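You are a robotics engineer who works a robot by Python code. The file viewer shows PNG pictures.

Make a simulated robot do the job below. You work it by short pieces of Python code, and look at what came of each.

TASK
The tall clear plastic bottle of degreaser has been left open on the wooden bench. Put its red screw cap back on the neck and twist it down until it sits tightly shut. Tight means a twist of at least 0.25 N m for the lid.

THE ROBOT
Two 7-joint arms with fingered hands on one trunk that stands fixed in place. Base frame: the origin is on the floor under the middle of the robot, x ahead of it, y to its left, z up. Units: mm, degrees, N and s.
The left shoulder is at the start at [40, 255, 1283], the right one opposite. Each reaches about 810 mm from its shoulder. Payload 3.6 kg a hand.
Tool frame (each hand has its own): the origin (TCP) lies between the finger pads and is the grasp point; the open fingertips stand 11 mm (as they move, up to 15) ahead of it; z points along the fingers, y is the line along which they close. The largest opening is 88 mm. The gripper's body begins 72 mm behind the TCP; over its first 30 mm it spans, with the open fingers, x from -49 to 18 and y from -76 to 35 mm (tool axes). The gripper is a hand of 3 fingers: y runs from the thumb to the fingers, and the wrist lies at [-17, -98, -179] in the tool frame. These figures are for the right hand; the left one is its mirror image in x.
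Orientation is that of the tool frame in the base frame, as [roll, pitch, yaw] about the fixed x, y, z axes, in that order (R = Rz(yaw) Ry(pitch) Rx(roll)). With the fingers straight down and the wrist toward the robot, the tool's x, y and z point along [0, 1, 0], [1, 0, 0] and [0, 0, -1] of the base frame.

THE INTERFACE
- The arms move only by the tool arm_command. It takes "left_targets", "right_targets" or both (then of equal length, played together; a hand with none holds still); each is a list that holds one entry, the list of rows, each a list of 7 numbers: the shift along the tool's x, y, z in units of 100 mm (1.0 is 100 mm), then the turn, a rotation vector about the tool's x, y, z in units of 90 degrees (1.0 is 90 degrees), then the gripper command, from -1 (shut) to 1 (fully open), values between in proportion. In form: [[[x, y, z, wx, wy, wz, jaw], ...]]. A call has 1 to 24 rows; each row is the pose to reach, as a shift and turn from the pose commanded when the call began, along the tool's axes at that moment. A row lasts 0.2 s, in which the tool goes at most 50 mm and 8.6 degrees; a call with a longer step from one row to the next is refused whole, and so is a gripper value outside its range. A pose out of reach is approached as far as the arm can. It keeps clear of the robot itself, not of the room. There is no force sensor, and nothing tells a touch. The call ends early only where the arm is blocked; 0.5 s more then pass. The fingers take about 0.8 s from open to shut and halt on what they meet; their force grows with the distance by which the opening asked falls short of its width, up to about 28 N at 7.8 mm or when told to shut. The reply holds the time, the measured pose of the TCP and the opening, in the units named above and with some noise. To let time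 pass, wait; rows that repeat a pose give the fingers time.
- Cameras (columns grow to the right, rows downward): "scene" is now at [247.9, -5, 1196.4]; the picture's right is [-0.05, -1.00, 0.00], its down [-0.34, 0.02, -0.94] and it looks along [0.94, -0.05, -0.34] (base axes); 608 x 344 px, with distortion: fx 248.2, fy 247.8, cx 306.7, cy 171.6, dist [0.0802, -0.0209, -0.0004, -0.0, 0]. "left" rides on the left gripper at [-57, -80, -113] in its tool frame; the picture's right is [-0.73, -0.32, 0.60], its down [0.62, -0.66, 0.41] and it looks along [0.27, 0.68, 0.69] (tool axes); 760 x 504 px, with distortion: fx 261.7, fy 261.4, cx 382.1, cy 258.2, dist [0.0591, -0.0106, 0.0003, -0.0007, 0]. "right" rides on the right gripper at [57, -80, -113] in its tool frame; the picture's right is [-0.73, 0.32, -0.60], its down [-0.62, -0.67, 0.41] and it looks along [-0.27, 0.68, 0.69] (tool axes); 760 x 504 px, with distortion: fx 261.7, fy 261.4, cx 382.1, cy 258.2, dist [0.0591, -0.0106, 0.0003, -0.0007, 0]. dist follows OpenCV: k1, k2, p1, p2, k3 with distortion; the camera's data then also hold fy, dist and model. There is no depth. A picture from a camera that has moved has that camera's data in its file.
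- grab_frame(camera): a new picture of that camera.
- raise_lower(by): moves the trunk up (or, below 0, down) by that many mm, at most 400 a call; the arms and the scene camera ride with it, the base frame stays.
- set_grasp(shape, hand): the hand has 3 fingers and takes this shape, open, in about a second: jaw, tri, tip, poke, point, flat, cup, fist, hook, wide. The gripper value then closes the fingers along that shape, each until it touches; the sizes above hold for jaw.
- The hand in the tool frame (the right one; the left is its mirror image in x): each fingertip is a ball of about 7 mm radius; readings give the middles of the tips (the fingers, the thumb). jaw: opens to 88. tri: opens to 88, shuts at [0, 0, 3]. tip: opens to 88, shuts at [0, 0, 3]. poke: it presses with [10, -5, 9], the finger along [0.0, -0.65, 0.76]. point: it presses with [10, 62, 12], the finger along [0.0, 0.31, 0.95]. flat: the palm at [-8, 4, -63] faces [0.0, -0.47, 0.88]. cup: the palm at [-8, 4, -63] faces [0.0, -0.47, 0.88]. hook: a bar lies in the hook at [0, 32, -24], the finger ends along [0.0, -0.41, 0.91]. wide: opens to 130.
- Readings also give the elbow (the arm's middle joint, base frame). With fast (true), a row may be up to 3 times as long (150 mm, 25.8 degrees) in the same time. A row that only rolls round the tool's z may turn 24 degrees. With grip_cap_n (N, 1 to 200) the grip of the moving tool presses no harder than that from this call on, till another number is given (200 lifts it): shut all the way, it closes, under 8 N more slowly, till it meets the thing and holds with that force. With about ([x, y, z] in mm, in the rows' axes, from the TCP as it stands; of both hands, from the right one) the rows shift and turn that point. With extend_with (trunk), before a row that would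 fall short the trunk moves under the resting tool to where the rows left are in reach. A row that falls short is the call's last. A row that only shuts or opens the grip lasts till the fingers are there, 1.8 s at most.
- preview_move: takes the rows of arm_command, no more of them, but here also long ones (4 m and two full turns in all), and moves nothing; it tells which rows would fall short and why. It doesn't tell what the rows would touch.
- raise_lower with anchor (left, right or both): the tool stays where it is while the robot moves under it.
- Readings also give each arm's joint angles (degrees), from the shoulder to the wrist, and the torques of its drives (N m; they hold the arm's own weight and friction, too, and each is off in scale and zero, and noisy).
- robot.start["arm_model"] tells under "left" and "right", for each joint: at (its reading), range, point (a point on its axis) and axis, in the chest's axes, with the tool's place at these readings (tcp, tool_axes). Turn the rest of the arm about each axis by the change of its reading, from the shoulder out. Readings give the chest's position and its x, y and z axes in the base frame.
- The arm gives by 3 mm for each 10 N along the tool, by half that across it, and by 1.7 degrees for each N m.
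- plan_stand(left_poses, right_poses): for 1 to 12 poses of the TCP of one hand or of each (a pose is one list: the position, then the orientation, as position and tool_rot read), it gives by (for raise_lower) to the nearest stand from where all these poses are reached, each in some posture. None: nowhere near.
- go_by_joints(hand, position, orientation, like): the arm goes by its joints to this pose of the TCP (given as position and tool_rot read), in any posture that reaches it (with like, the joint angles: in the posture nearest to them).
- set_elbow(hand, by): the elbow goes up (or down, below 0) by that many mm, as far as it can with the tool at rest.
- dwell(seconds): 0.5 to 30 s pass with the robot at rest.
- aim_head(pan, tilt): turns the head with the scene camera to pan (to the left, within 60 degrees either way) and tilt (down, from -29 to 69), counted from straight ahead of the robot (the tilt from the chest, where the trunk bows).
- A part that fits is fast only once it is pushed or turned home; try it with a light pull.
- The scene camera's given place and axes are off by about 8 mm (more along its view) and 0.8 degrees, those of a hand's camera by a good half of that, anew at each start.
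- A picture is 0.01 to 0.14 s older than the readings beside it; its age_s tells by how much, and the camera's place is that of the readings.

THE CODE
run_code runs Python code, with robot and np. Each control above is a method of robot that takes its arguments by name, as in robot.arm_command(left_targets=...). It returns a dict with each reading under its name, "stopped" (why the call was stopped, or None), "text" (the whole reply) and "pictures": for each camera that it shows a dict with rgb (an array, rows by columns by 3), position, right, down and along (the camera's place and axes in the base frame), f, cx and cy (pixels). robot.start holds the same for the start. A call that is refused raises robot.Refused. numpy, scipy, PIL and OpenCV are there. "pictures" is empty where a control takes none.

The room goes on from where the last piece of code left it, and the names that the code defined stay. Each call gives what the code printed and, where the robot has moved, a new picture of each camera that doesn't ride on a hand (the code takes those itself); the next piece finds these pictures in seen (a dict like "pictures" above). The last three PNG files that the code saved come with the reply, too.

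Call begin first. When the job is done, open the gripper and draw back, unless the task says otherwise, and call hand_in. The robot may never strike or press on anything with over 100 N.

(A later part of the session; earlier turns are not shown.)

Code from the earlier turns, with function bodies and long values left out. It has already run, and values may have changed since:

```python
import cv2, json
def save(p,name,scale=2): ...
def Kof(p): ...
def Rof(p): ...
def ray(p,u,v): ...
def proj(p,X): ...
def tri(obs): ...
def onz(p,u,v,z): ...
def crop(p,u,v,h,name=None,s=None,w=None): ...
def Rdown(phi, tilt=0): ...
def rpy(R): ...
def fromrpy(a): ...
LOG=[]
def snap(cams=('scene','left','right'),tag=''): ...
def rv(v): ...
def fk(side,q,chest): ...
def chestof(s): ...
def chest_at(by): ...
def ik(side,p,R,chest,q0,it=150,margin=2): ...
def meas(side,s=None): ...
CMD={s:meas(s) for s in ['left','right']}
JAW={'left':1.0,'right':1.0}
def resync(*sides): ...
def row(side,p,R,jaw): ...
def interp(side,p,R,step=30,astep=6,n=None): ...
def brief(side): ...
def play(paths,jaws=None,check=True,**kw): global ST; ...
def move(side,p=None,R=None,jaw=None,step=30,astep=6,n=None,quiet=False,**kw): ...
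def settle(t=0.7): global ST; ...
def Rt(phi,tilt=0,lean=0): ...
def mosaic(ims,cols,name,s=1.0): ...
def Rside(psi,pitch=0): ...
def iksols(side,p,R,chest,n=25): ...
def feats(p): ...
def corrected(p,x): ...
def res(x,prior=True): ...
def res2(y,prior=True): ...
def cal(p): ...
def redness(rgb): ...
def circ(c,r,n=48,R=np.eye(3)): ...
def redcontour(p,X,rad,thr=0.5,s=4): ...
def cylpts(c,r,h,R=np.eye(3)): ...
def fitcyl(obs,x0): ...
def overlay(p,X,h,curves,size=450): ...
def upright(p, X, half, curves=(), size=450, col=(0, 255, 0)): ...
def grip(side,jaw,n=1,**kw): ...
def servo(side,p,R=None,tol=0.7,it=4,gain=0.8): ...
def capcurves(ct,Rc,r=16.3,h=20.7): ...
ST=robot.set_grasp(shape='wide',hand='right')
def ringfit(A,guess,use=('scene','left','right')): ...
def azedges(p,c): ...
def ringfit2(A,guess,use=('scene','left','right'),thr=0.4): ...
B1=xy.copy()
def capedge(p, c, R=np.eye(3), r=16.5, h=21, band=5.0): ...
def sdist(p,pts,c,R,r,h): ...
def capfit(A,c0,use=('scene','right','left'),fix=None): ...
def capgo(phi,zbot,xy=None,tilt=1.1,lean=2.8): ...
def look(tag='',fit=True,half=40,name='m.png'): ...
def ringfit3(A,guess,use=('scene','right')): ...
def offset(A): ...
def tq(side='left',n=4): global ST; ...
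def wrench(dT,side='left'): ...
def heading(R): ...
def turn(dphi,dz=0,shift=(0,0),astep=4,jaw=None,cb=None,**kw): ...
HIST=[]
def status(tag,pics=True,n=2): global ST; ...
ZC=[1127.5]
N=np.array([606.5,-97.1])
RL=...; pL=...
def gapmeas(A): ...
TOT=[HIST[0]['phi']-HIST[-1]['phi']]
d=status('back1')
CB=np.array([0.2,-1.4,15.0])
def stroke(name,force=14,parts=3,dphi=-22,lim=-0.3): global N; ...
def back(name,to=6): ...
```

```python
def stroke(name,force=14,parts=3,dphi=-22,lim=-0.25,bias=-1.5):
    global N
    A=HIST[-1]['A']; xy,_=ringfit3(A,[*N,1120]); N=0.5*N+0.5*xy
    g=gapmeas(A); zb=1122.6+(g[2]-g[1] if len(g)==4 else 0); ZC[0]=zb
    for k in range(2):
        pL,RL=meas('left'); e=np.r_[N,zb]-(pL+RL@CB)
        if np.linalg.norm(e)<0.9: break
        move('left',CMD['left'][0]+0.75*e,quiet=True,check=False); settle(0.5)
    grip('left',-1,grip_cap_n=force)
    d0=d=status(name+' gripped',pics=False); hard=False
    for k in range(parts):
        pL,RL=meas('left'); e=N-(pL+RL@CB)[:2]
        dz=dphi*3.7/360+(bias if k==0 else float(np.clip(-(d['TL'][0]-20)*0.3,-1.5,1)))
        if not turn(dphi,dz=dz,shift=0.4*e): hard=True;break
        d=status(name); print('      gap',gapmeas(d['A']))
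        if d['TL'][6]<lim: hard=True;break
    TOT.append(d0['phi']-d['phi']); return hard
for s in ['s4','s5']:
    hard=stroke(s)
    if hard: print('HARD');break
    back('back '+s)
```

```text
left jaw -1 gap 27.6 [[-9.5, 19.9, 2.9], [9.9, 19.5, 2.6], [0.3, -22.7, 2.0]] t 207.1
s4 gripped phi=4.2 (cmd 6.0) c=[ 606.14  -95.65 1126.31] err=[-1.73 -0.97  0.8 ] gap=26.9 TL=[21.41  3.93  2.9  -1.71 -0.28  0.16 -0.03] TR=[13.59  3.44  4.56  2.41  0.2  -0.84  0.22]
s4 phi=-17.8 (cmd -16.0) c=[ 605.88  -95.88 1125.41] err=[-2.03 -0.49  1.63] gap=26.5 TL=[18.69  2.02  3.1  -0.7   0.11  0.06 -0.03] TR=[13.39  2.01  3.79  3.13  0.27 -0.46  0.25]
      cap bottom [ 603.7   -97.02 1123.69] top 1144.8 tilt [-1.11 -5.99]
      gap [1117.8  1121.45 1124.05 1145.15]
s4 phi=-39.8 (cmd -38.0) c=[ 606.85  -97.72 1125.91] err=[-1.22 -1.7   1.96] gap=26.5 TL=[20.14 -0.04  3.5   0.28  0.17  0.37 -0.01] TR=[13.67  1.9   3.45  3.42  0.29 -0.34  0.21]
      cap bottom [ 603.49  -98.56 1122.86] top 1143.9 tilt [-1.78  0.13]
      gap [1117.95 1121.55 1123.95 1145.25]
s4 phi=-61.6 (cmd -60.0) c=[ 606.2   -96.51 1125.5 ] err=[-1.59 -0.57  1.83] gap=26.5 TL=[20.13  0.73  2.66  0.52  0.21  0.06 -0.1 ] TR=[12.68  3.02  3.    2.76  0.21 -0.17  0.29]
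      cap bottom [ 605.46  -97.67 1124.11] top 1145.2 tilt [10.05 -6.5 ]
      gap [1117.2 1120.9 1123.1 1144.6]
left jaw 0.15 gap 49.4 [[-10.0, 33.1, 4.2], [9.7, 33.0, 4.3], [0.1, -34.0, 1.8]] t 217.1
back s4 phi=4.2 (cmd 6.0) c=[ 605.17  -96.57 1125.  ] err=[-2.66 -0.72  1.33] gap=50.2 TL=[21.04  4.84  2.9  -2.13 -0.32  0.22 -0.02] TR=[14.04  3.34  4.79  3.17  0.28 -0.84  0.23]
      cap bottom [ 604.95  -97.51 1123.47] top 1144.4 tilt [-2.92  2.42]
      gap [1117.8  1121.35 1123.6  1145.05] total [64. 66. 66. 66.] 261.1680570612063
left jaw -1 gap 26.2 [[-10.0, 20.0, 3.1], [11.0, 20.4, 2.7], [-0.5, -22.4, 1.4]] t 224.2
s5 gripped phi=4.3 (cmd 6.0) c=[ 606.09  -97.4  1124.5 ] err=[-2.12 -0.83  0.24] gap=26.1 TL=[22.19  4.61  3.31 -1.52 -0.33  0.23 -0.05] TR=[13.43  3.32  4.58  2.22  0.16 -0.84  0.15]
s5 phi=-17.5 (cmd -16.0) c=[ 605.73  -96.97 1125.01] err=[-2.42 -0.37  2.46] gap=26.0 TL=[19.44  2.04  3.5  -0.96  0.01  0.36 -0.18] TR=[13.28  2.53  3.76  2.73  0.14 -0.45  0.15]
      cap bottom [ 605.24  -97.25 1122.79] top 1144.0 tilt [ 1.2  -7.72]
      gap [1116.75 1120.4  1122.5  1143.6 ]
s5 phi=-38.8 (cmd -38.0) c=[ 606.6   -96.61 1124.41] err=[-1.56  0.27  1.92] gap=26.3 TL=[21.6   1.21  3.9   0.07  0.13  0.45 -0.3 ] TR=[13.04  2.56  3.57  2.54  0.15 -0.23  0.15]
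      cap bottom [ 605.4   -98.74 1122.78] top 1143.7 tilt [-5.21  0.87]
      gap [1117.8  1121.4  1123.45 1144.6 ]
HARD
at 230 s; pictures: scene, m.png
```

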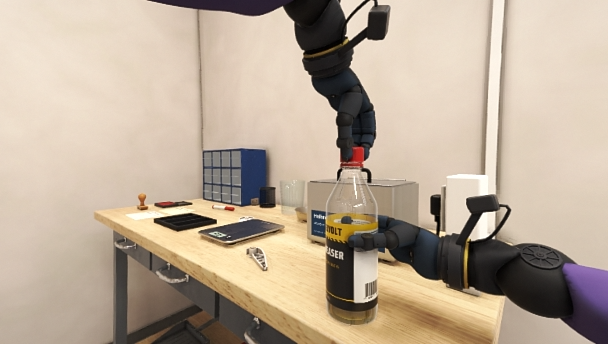

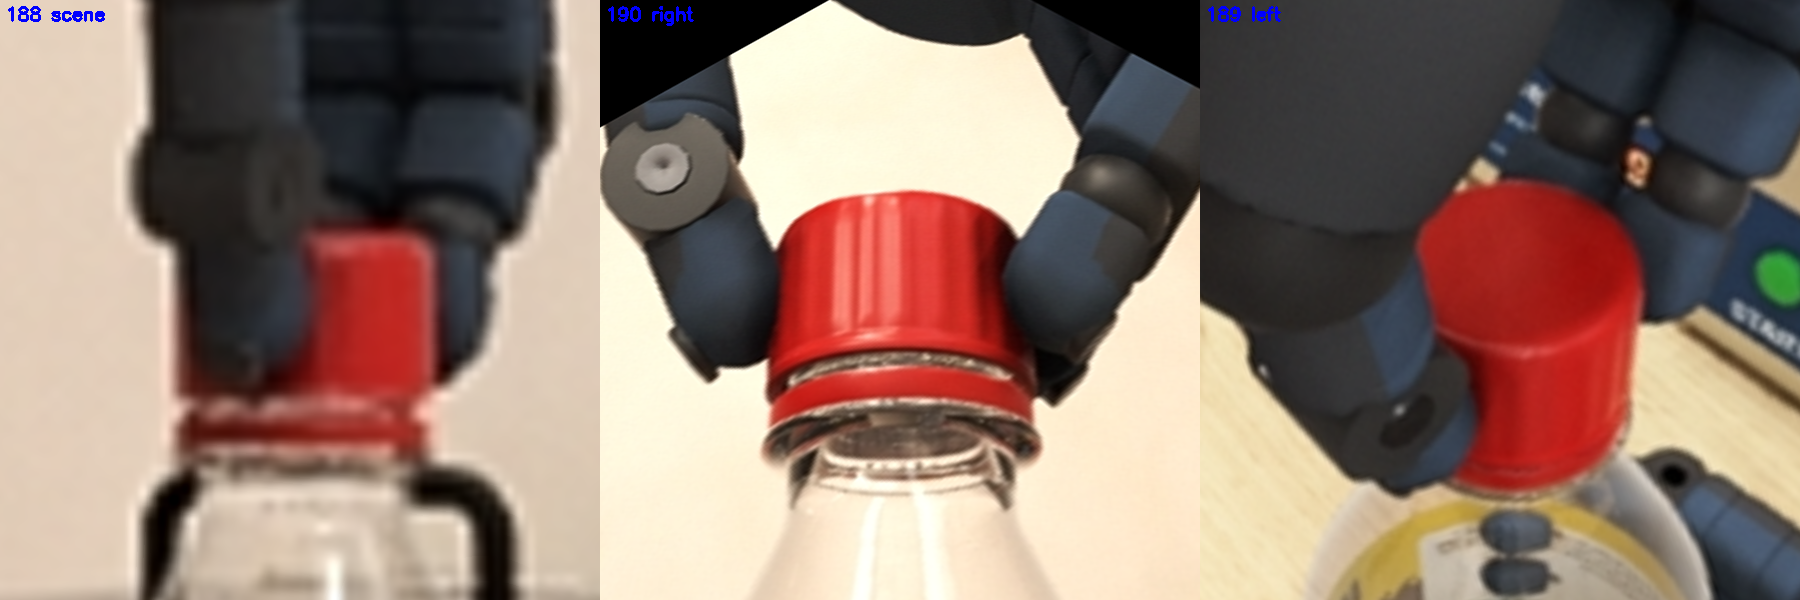

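```python
def jac(st,side='left'):
    pp,RR,pts,ax=fk(side,st[side+'_joint angles'],chestof(st)); c=pp+RR@([0,-1.4,3] if side=='left' else [0,0,0])
    return np.c_[np.cross(ax,c-pts)/1000,ax]
def estM(d,base):
    J=jac(d['st']); w=1/np.array([.6,.6,.35,.35,.04,.04,.025]); dT=d['TL']-base
    return np.linalg.lstsq(np.r_[J*w[:,None],np.diag([.05,.05,.05,6,6,0.3])],np.r_[dT*w,np.zeros(6)],rcond=None)[0]
FREE=[d for d in HIST if d['tag'] in ('s1','s2','s3','s4')]
def base(phi):
    # free-turning torques as a smooth function of heading
    X=np.array([d['phi'] for d in FREE]);Y=np.array([d['TL'] for d in FREE]); return np.array([np.polyval(np.polyfit(X,Y[:,j],1),phi) for j in range(7)])
for d in HIST:
    if d['tag'] in ('s1','s2','s3','s4','s5'): print(d['tag'],round(d['phi']),estM(d,base(d['phi'])), 'rightM',np.round(d['TR'],2))
print(jac(ST)[6])
ims=[upright(cal(HIST[i]['A']['scene']),[*N,990],70,[],500) for i in (0,-5,-1)]+[upright(cal(HIST[i]['A']['right']),[*N,1040],60,[],500) for i in (0,-5,-1)]
mosaic(ims,3,'m.png')
```

```text
s1 -14 [ 0.22 -1.01 -2.22  0.03 -0.07 -0.01] rightM [13.99  2.22  4.11  3.18  0.32 -0.61  0.25]
s1 -30 [-0.02 -0.88 -4.24  0.08 -0.09  0.07] rightM [14.46  2.72  4.47  3.18  0.34 -0.78  0.28]
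s1 -46 [ 1.88 -0.98 -3.32 -0.03  0.01 -0.02] rightM [13.98  2.14  3.85  4.14  0.39 -0.26  0.22]
s1 -62 [ 0.04  1.25 -3.67 -0.08  0.09 -0.12] rightM [14.45  3.62  5.11  2.88  0.32 -1.02  0.3 ]
s2 -18 [-0.39  1.18 -1.13 -0.05  0.02  0.  ] rightM [14.04  3.04  4.54  2.62  0.28 -0.86  0.31]
s2 -40 [ 0.05  1.53 -0.07 -0.02  0.05  0.02] rightM [13.71  3.48  4.62  3.02  0.3  -0.8   0.28]
s2 -62 [ 0.07 -0.39  0.15 -0.01 -0.02  0.03] rightM [13.82  2.09  3.6   3.52  0.32 -0.38  0.22]
s3 -18 [ 0.19  0.98  7.92 -0.12  0.16 -0.12] rightM [13.18  3.24  3.87  2.76  0.18 -0.55  0.16]
s3 -40 [-1.04  0.01  5.3   0.1  -0.06  0.07] rightM [13.46  2.8   4.13  2.38  0.23 -0.68  0.27]
s3 -61 [-0.58  0.9   8.18  0.01 -0.03  0.1 ] rightM [12.66  3.16  3.42  1.86  0.12 -0.57  0.28]
s4 -18 [-0.15  0.13 -2.11 -0.02  0.01  0.01] rightM [13.39  2.01  3.78  3.14  0.26 -0.46  0.25]
s4 -40 [-0.2  -2.07 -1.37  0.13 -0.09  0.07] rightM [13.67  1.9   3.44  3.42  0.29 -0.34  0.2 ]
s4 -62 [ 0.03 -0.66 -3.21 -0.02  0.02 -0.1 ] rightM [12.68  3.02  3.    2.76  0.21 -0.16  0.29]
s5 -17 [ 0.68 -0.09 -0.77 -0.06  0.07 -0.24] rightM [13.28  2.53  3.76  2.72  0.14 -0.45  0.16]
s5 -39 [-0.32 -0.15  1.09  0.02 -0.01 -0.34] rightM [13.04  2.56  3.57  2.54  0.15 -0.23  0.15]
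[-0.01 -0.03  0.01 -0.51  0.35  0.78]
at 230 s; pictures: m.png
```

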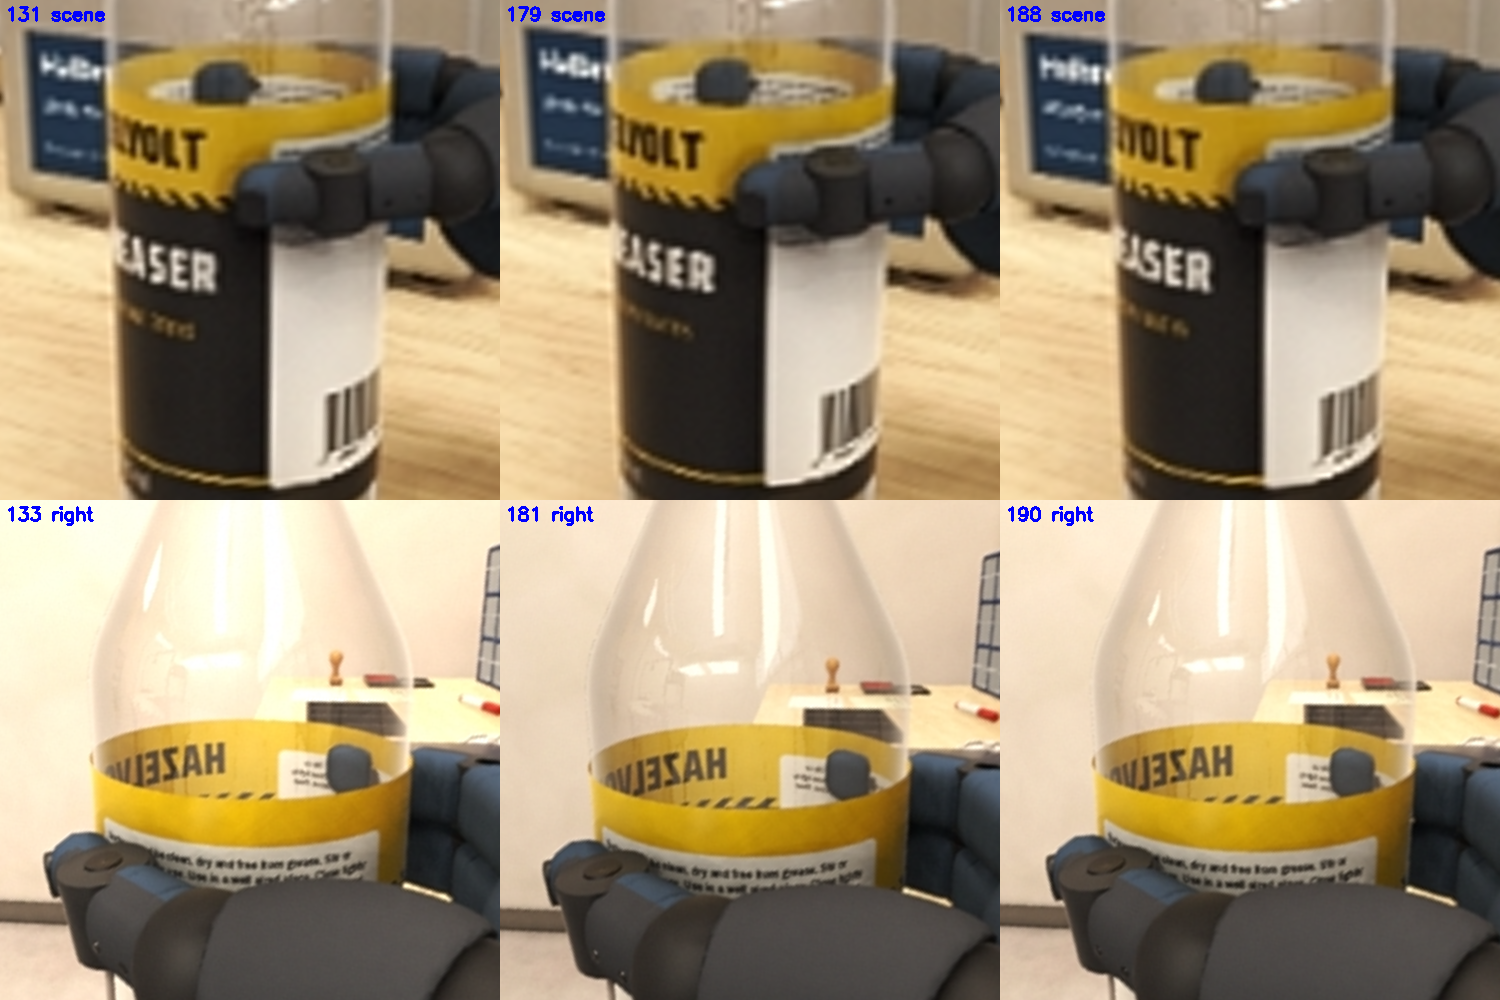

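```python
grip('right',-1,n=2,grip_cap_n=22)
grip('left',-1,n=3,grip_cap_n=22)
d=status('tight0',n=4);print('   M',estM(d,base(d['phi'])))
IM=[d['A']]
for k in range(4):
    if not turn(-6,dz=-0.2,astep=2): break
    d=status('tight',n=4);M=estM(d,base(d['phi']));print('   M',M,'gap',gapmeas(d['A']));IM.append(d['A'])
    if M[5]<-0.52: break
mosaic([upright(cal(A['right']),[*N,1135],25,[],360) for A in IM]+[upright(cal(A['right']),[*N,1040],60,[],360) for A in IM],len(IM),'m2.png')
```

```text
right jaw -1 gap 63.9 [[10.4, 39.5, 4.9], [-9.5, 39.7, 4.3], [0.6, -39.6, 1.9]] t 230.7
left jaw -1 gap 24.5 [[-10.1, 19.0, 3.6], [9.9, 18.6, 4.3], [-1.7, -21.1, 2.6]] t 231.4
tight0 phi=-38.8 (cmd -38.0) c=[ 606.5   -96.71 1124.41] err=[-1.66  0.17  1.92] gap=23.4 TL=[21.29  1.32  3.86  0.15  0.12  0.42 -0.34] TR=[12.87  2.83  3.37  2.6   0.13 -0.18  0.11]
      cap bottom [ 606.22  -97.93 1123.47] top 1144.4 tilt [-3.66 -0.67]
   M [-0.23 -0.03  0.75  0.01 -0.02 -0.39]
tight phi=-44.7 (cmd -44.0) c=[ 606.87  -96.73 1124.11] err=[-1.4   0.18  1.82] gap=23.4 TL=[20.2   0.94  3.15  0.52  0.17  0.22 -0.43] TR=[12.89  2.92  3.41  2.66  0.13 -0.09  0.1 ]
      cap bottom [ 606.83  -97.53 1123.17] top 1144.4 tilt [0.35 2.13]
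   M [ 0.04 -0.22 -1.73  0.03 -0.03 -0.47] gap [1117.4  1120.95 1122.95 1143.8 ]
tight phi=-50.5 (cmd -50.0) c=[ 608.1   -96.67 1123.6 ] err=[-0.14  0.28  1.52] gap=23.2 TL=[20.18  0.88  3.14  0.52  0.08  0.14 -0.51] TR=[12.45  2.81  2.92  2.9   0.15  0.16  0.1 ]
      cap bottom [ 607.43  -97.55 1123.25] top 1144.3 tilt [3.63 2.18]
   M [ 0.41  0.07 -1.97  0.06 -0.04 -0.52] gap [1116.7  1120.3  1122.3  1143.35]
at 240 s; pictures: scene, m.png, m2.png
```

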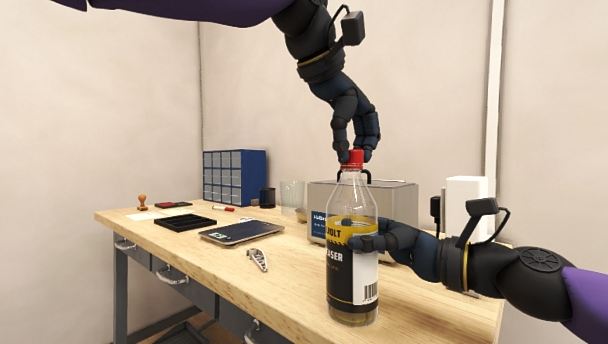

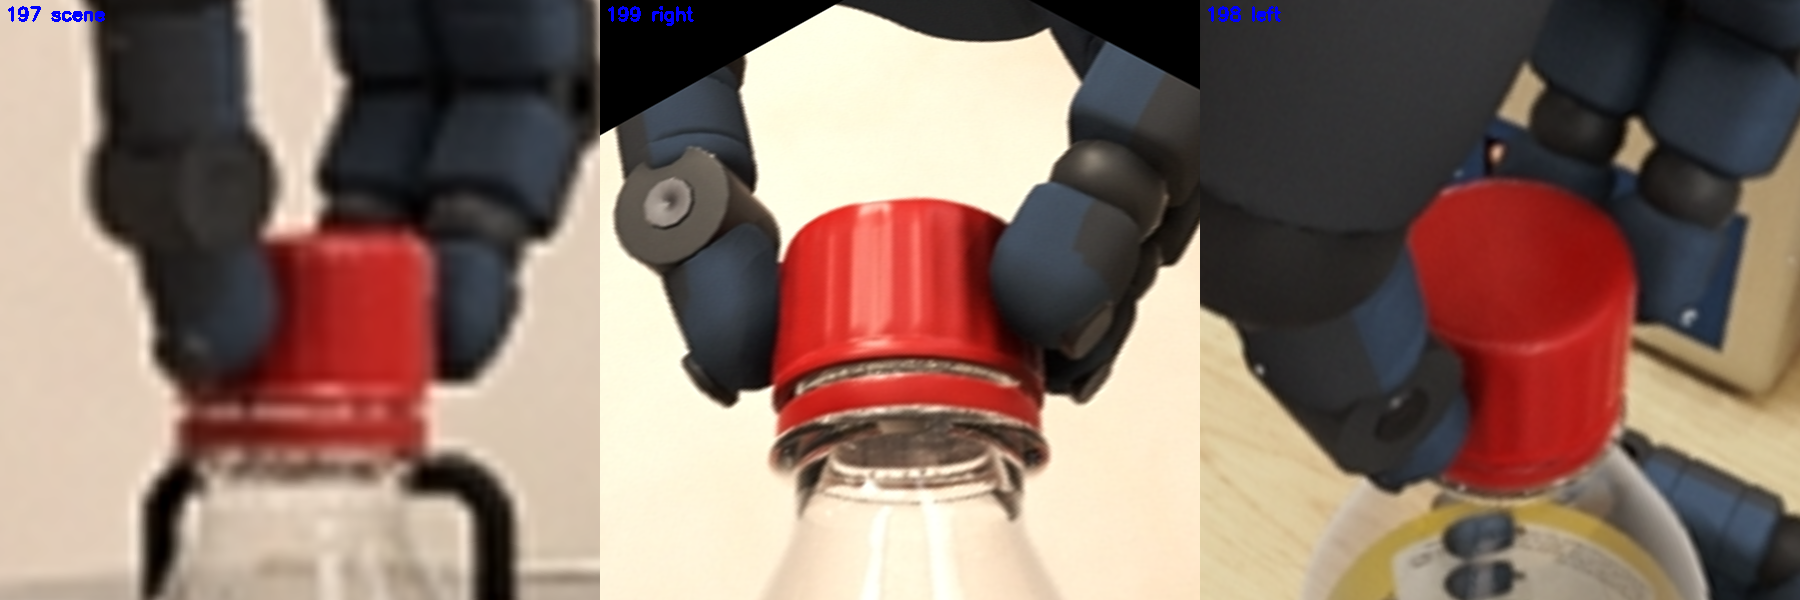

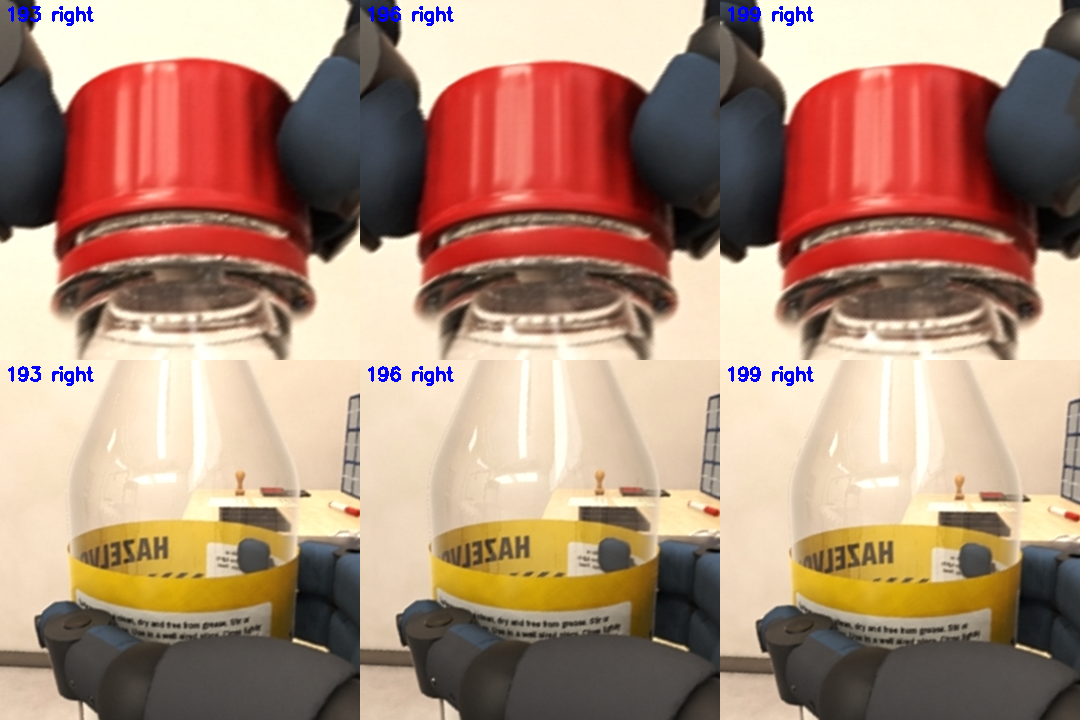

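```python
dl=HIST[-1]
grip('left',0.3)
d=status('released',n=4); print('twist from load/unload difference',estM(dl,d['TL']),'tau7 only',(dl['TL'][6]-d['TL'][6])/jac(ST)[6,5],'gap',gapmeas(d['A']))
print('right change',dl['TR']-d['TR'], jac(ST,'right')[:,5])
pL,RL=CMD['left']
ok=move('left',pL+[-5,5,45],step=10)
ok=ok and move('left',[540,110,1230],Rt(-40,8,0),step=25)
settle(0.7);A=look('capon',fit=False);print(gapmeas(A))
```

```text
left jaw 0.3 gap 56.9 [[-10.0, 36.2, 3.0], [9.8, 36.4, 2.8], [-0.1, -37.6, 2.4]] t 240.8
released phi=-51.7 (cmd -50.0) c=[ 607.37  -98.45 1122.4 ] err=[-0.84 -1.52  0.32] gap=56.5 TL=[22.67  2.32  3.86 -0.67 -0.03  0.48 -0.03] TR=[13.58  3.23  4.45  2.76  0.2  -0.73  0.13]
      cap bottom [ 606.    -97.09 1123.64] top 1144.8 tilt [-4.    4.29]
twist from load/unload difference [-0.52 -0.51 -4.    0.1  -0.1  -0.49] tau7 only -0.6118438957206201 gap [1117.95 1121.6  1123.6  1144.75]
right change [-1.13 -0.42 -1.54  0.14 -0.05  0.89 -0.03] [-0.   -0.57 -0.7   0.69  0.18  0.87  0.01]
left: p=[ 601.2  -94.6 1183. ] err=[-1.84 -1.22  0.92] rot_err=[-0.28 -0.26 -1.59] gap=56.5 q=[114.2, -4.5, -84.8, 48.0, 96.1, -66.3, 2.5] tq=[21.6, 2.39, 3.68, -1.49, -0.11, 0.5, -0.04] chest=[46.3, 0.4, 1188.2]
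left: p=[ 545.8  110.1 1230.1] err=[5.8 0.1 0.1] rot_err=[-0.27 -0.16 -1.8 ] gap=56.5 q=[115.0, 38.1, -78.7, 94.1, 93.1, -68.1, 19.2] tq=[19.45, -1.41, 4.74, -2.37, -0.08, 0.49, -0.04] chest=[43.7, -1.3, 1192.1]
[1117.9  1121.45 1123.5  1144.4 ]
at 248 s; pictures: scene, m.png
```

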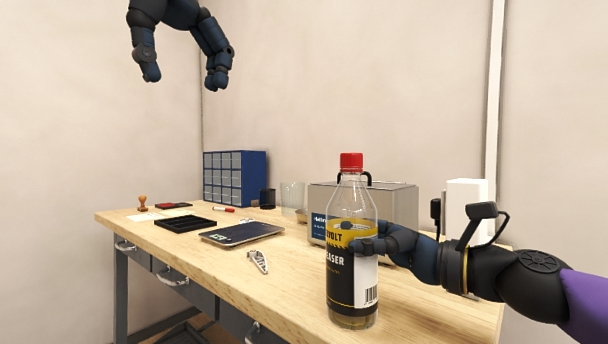

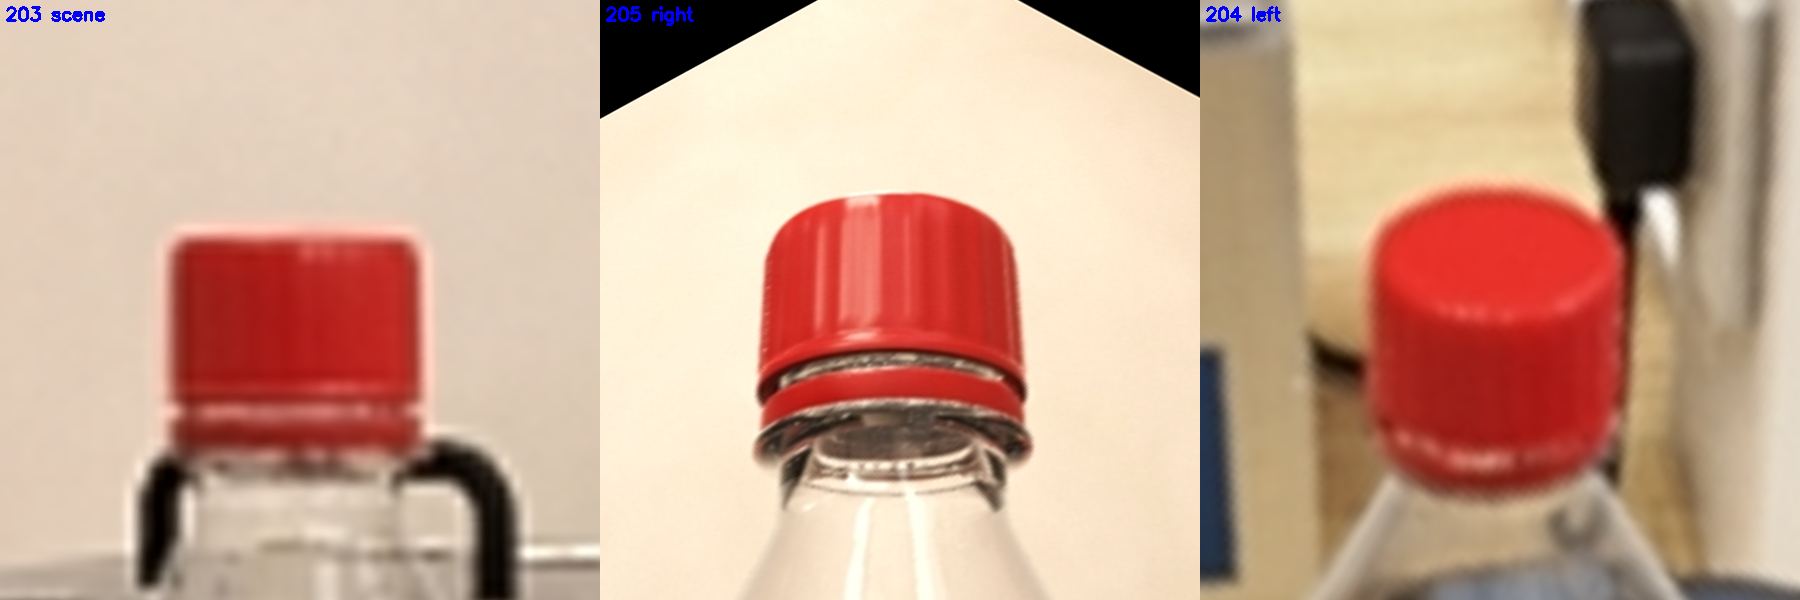

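```python
grip('right',-1,n=2,grip_cap_n=18)
z0=meas('right')[0][2]; print(brief('right'))
move('right',CMD['right'][0]+[0,0,10],step=3); settle(0.5); print(brief('right'))
assert meas('right')[0][2]-z0>4
move('right',CMD['right'][0]+np.r_[B1-N,0],step=5); settle(0.7); print(brief('right'))
z=meas('right')[0][2]
move('right',CMD['right'][0]+[0,0,-(z-z0)-2],step=2); settle(1.2); print(brief('right'))
A=snap(tag='setback'); xy,info=ringfit3(A,[*B1,1120]);print(xy,info)
cv=[circ([*xy,z],38.5,48) for z in (905,1018)]+[circ([*xy,1120],17,24)]
mosaic([upright(cal(A['right']),[*xy,1060],130,cv,600),upright(cal(A['scene']),[*xy,1020],150,cv,600),upright(cal(A['left']),[*xy,1020],130,cv,600)],3,'m.png')
```

```text
right jaw -1 gap 61.1 [[10.4, 40.9, 4.2], [-9.6, 40.6, 4.0], [0.1, -38.5, 1.5]] t 248.5
right: p=[ 606.6  -96.2 1018.2] err=[-0.06 -1.51  2.6 ] rot_err=[ 0.05 -0.2  -0.  ] gap=61.1 q=[40.4, 30.5, -37.3, 87.9, -73.0, 20.6, -152.1] tq=[13.56, 2.32, 4.04, 3.5, 0.38, -0.5, 0.19] chest=[43.7, -1.2, 1192.1]
right: p=[ 606.7  -95.5 1027.5] err=[ 0.04 -0.81  1.9 ] rot_err=[ 0.03 -0.12  0.1 ] gap=62.3 q=[41.9, 31.7, -38.9, 89.1, -74.4, 19.4, -148.6] tq=[16.56, 2.93, 5.66, 4.46, 0.43, -1.17, 0.34] chest=[43.9, -1.2, 1192.1]
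right: p=[ 606.8  -95.6 1027.6] err=[ 0.14 -0.91  2.  ] rot_err=[ 0.03 -0.12  0.1 ] gap=62.3 q=[41.9, 31.7, -38.9, 89.1, -74.4, 19.4, -148.6] tq=[15.54, 2.15, 6.14, 3.96, 0.53, -1.06, 0.25] chest=[43.9, -1.2, 1192.1]
right: p=[ 640.3 -127.6 1027.6] err=[-0.19 -2.05  2.  ] rot_err=[ 0.15 -0.16  0.2 ] gap=62.3 q=[43.8, 28.0, -32.0, 78.6, -67.9, 29.0, -158.9] tq=[17.15, 2.66, 4.94, 4.38, 0.81, -0.73, 0.29] chest=[44.1, -1.3, 1192.1]
right: p=[ 640.2 -127.7 1027.6] err=[-0.29 -2.15  2.  ] rot_err=[ 0.22 -0.06  0.1 ] gap=62.3 q=[43.8, 28.0, -32.0, 78.6, -67.9, 28.9, -158.8] tq=[16.84, 3.0, 5.08, 4.27, 0.78, -0.82, 0.27] chest=[44.0, -1.3, 1192.1]
right: p=[ 641.  -125.2 1018. ] err=[0.51 0.35 3.8 ] rot_err=[ 0.25 -0.27 -0.  ] gap=62.5 q=[42.9, 26.5, -30.8, 76.9, -67.0, 29.8, -161.9] tq=[13.7, 2.64, 3.47, 2.5, 0.32, -0.21, 0.16] chest=[43.6, -1.0, 1192.2]
right: p=[ 641.  -125.2 1017.9] err=[0.51 0.35 3.7 ] rot_err=[ 0.25 -0.27 -0.  ] gap=62.6 q=[42.9, 26.5, -30.8, 76.9, -67.0, 29.9, -161.9] tq=[12.36, 3.8, 2.45, 2.18, 0.07, -0.15, 0.17] chest=[43.4, -0.9, 1192.2]
[ 639.63 -125.56] {'scene': {'res': 0.0, 'r': np.float64(15.81), 'z': (np.float64(1117.8), np.float64(1123.3))}, 'right': {'res': 0.0, 'r': np.float64(16.83), 'z': (np.float64(1116.6), np.float64(1125.9))}}
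at 256 s; pictures: scene, m.png
```

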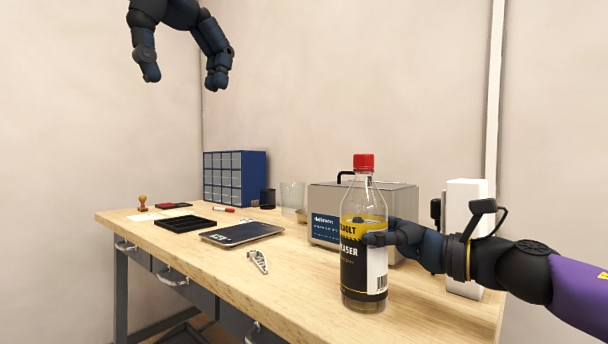

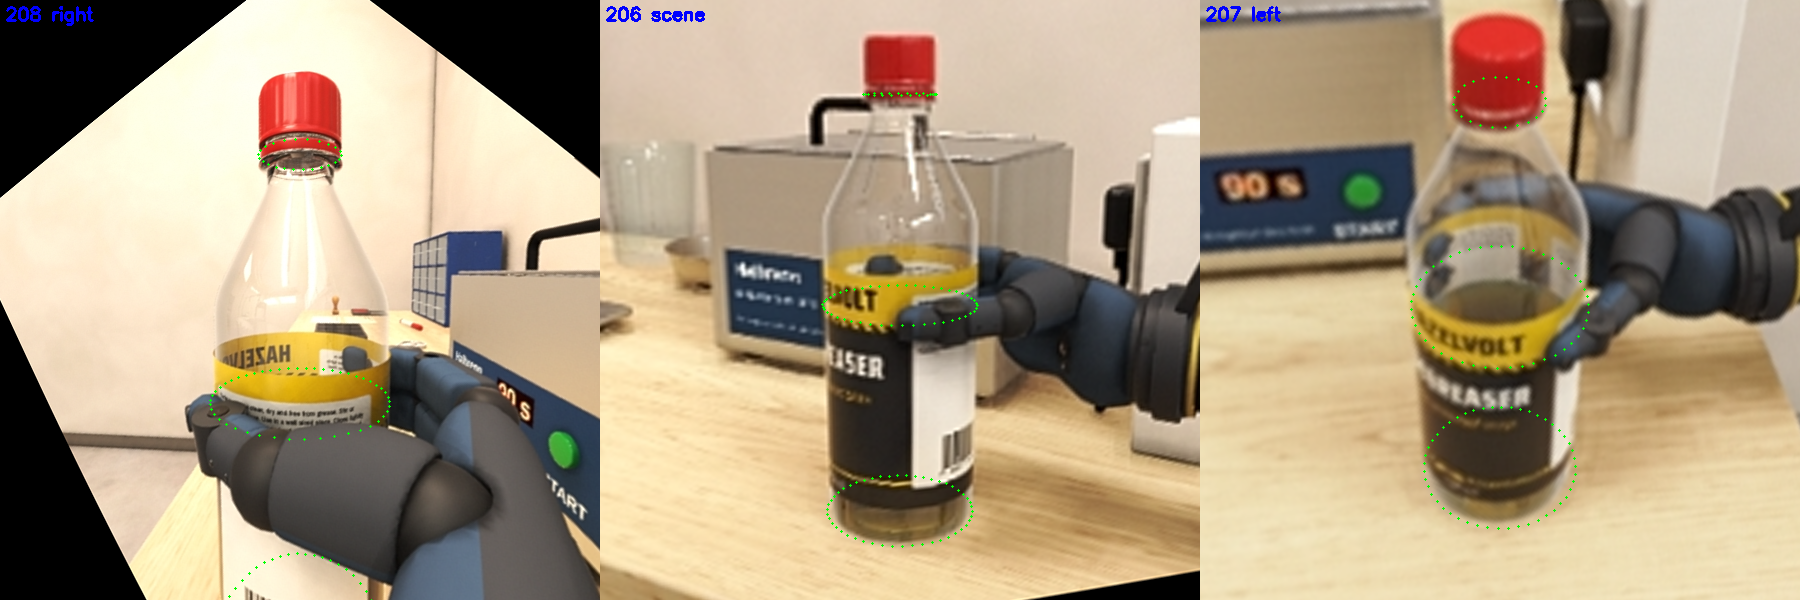

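```python
grip('right',-1,n=3,grip_cap_n=5)
play({'right':[CMD['right']]*6},{'right':[0.0,0.1,0.2,0.3,0.45,0.6]},check=False)
grip('right',1.0); settle(0.7); print(brief('right'))
A=snap(tag='open'); xy,info=ringfit3(A,[*B1,1120]);print(xy,info)
if np.linalg.norm(xy-B1)<10:
    ok=move('right',[622,-185,1030],step=10)
    ok=ok and move('right',[570,-205,1060],step=15)
    ok=ok and move('right',[510,-215,1090],Rside(80,8),step=20)
settle(2.0)
A=snap(tag='final'); xy,info=ringfit3(A,[*B1,1120],use=('scene','right'));print(xy,info)
mosaic([upright(cal(A[k]),[*xy,1030],140,[],600) for k in ['scene','right','left']],3,'m.png')
save(A['left'],'left.png',1.8)
ST=robot.aim_head(pan=-2.8,tilt=19.7);settle(0.7);F=snap(('scene',),'final')
mosaic([LOG[3]['rgb'],F['scene']['rgb']],2,'cmp.png',1.5)
```

```text
right jaw -1 gap 64.8 [[10.4, 40.9, 4.2], [-9.6, 40.6, 4.0], [-0.4, -39.9, 1.3]] t 257.0
right jaw 1.0 gap 129.6 [[10.8, 72.7, -11.0], [-10.2, 71.8, -11.4], [-0.2, -71.8, -12.5]] t 260.9
right: p=[ 640.9 -126.  1017.3] err=[ 0.41 -0.45  3.1 ] rot_err=[ 0.14 -0.12  0.1 ] gap=129.6 q=[42.9, 26.7, -30.9, 76.9, -67.1, 29.8, -161.7] tq=[14.21, 2.83, 3.28, 3.2, 0.32, -0.41, 0.14] chest=[43.5, -1.1, 1192.2]
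[ 639.68 -125.67] {'scene': {'res': 0.0, 'r': np.float64(15.81), 'z': (np.float64(1117.3), np.float64(1123.2))}, 'right': {'res': -0.0, 'r': np.float64(16.83), 'z': (np.float64(1117.3), np.float64(1125.8))}}
right: p=[ 619.8 -185.5 1032.4] err=[-2.2 -0.5  2.4] rot_err=[ 0.14 -0.12  0.1 ] gap=129.6 q=[39.1, 34.4, -25.9, 82.2, -63.5, 34.0, -160.6] tq=[13.12, 4.5, 3.78, 2.78, 0.39, -0.35, 0.1] chest=[43.4, -1.4, 1192.2]
right: p=[ 570.2 -206.7 1061.9] err=[ 0.2 -1.7  1.9] rot_err=[ 0.25 -0.17 -0.  ] gap=129.6 q=[32.2, 44.8, -23.6, 97.5, -63.6, 29.4, -152.0] tq=[11.61, 5.63, 4.75, 1.85, 0.36, -0.47, 0.08] chest=[43.2, -1.5, 1192.2]
right: p=[ 509.8 -215.2 1092.4] err=[-0.2 -0.2  2.4] rot_err=[-0.01 -0.07 -0.2 ] gap=129.6 q=[36.9, 70.2, -39.1, 119.8, -96.8, 9.2, -106.1] tq=[8.37, 6.83, 5.57, 0.38, -0.09, -0.94, 0.18] chest=[44.4, -0.7, 1191.4]
[ 640.79 -126.31] {'scene': {'res': -0.0, 'r': np.float64(15.87), 'z': (np.float64(1118.6), np.float64(1123.7))}, 'right': {'res': 0.0, 'r': np.float64(16.65), 'z': (np.float64(1117.3), np.float64(1128.3))}}
at 271 s; pictures: scene, m.png, left.png, cmp.png
```

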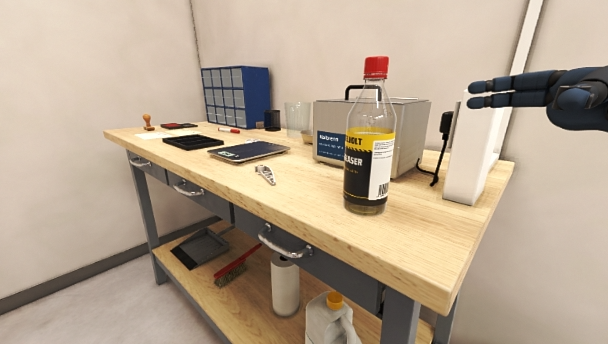

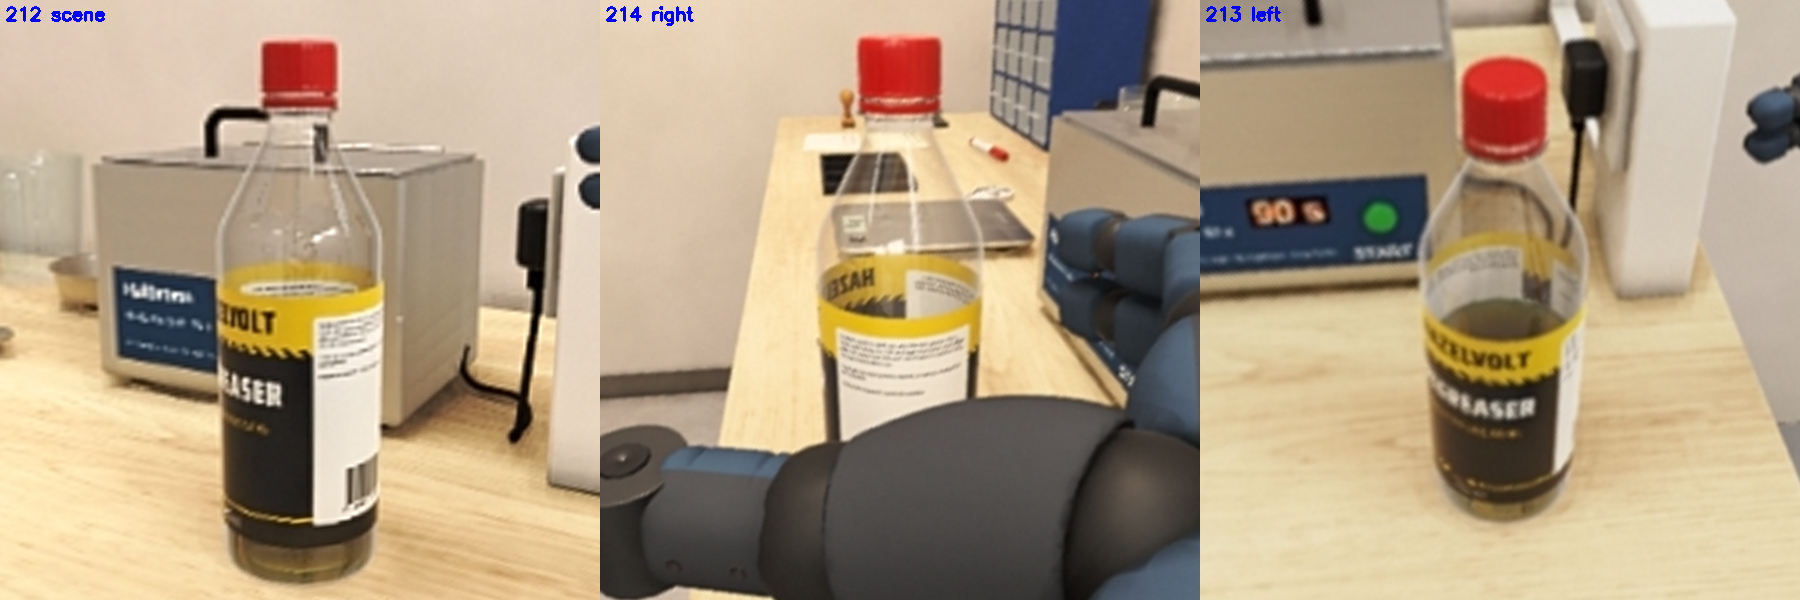

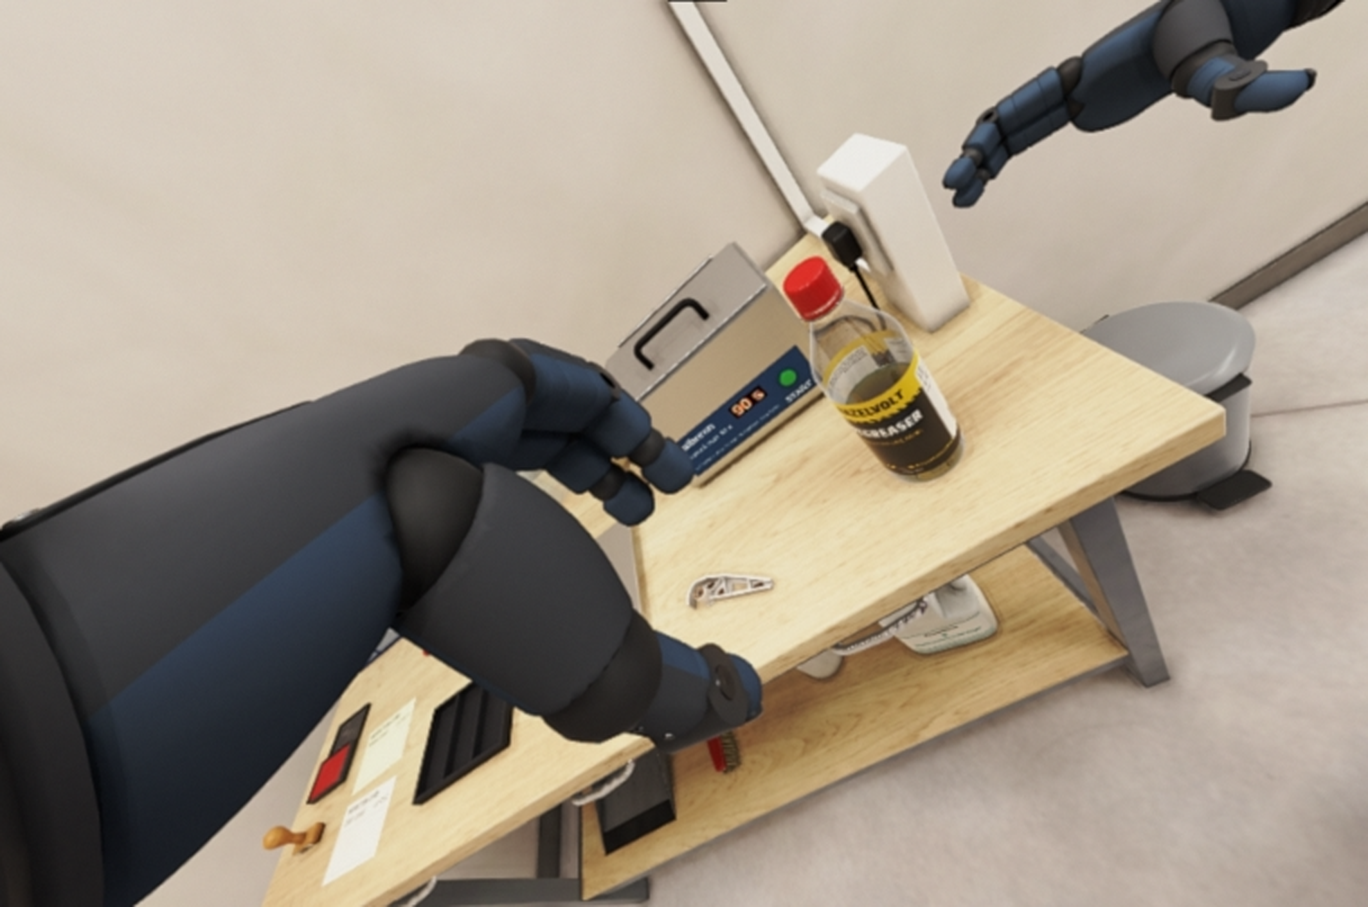

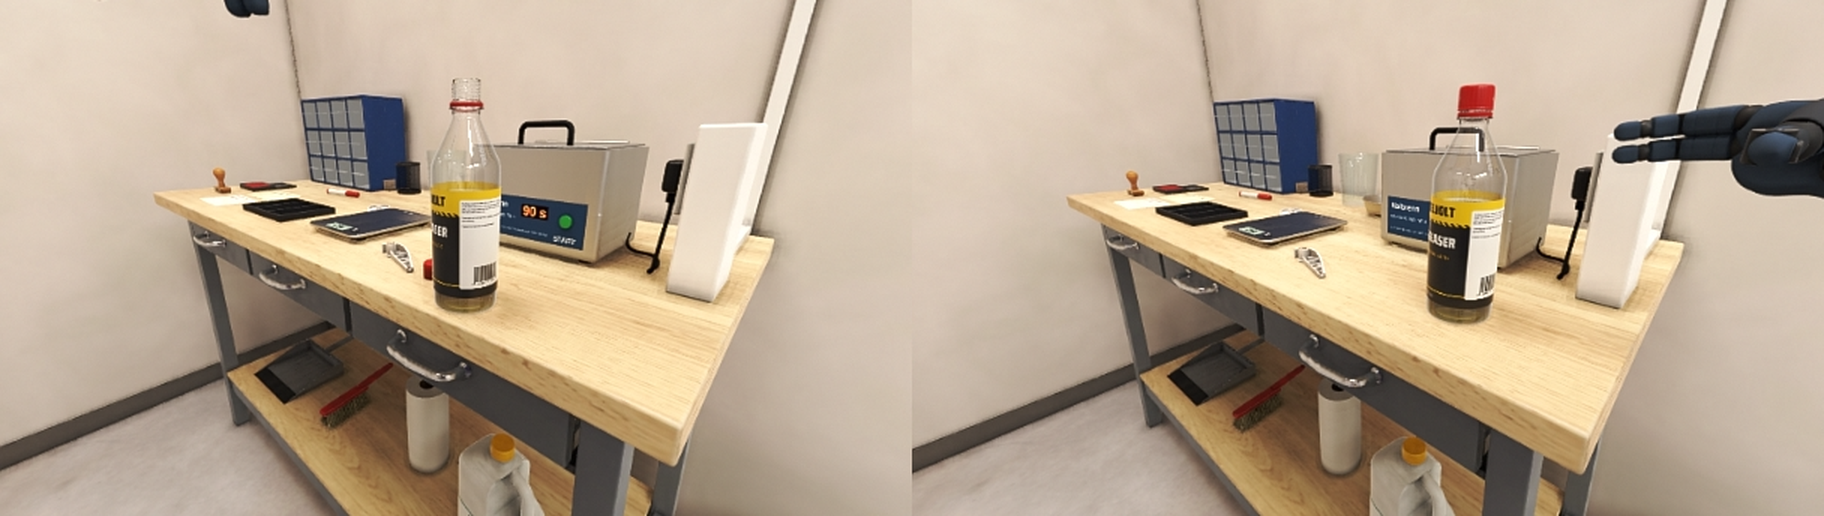

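```python
grip('left',1.0); settle(1.0); print(brief('left')); print(brief('right'))
```

```text
left jaw 1.0 gap 82.9 [[-10.4, 51.2, 3.9], [10.0, 51.9, 3.4], [0.2, -51.3, 1.5]] t 275.9
left: p=[ 547.4  111.7 1230. ] err=[7.4 1.7 0. ] rot_err=[-0.27 -0.16 -1.8 ] gap=82.9 q=[115.0, 37.9, -78.6, 93.9, 93.1, -68.2, 19.1] tq=[18.78, -0.95, 4.85, -2.0, -0.12, 0.51, 0.0] chest=[44.4, -0.7, 1191.4]
right: p=[ 509.7 -215.3 1092.4] err=[-0.3 -0.3  2.4] rot_err=[-0.01 -0.07 -0.2 ] gap=129.6 q=[36.9, 70.2, -39.1, 119.8, -96.8, 9.2, -106.1] tq=[8.77, 7.38, 5.51, 0.52, -0.02, -0.98, 0.13] chest=[44.4, -0.7, 1191.4]
at 277 s; pictures: scene
```

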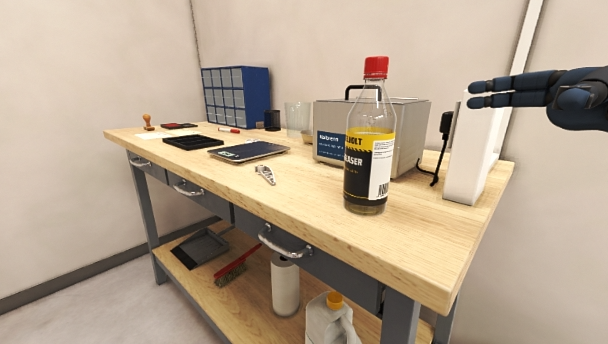

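Request:
hand_in()

```text
Handed in.
```

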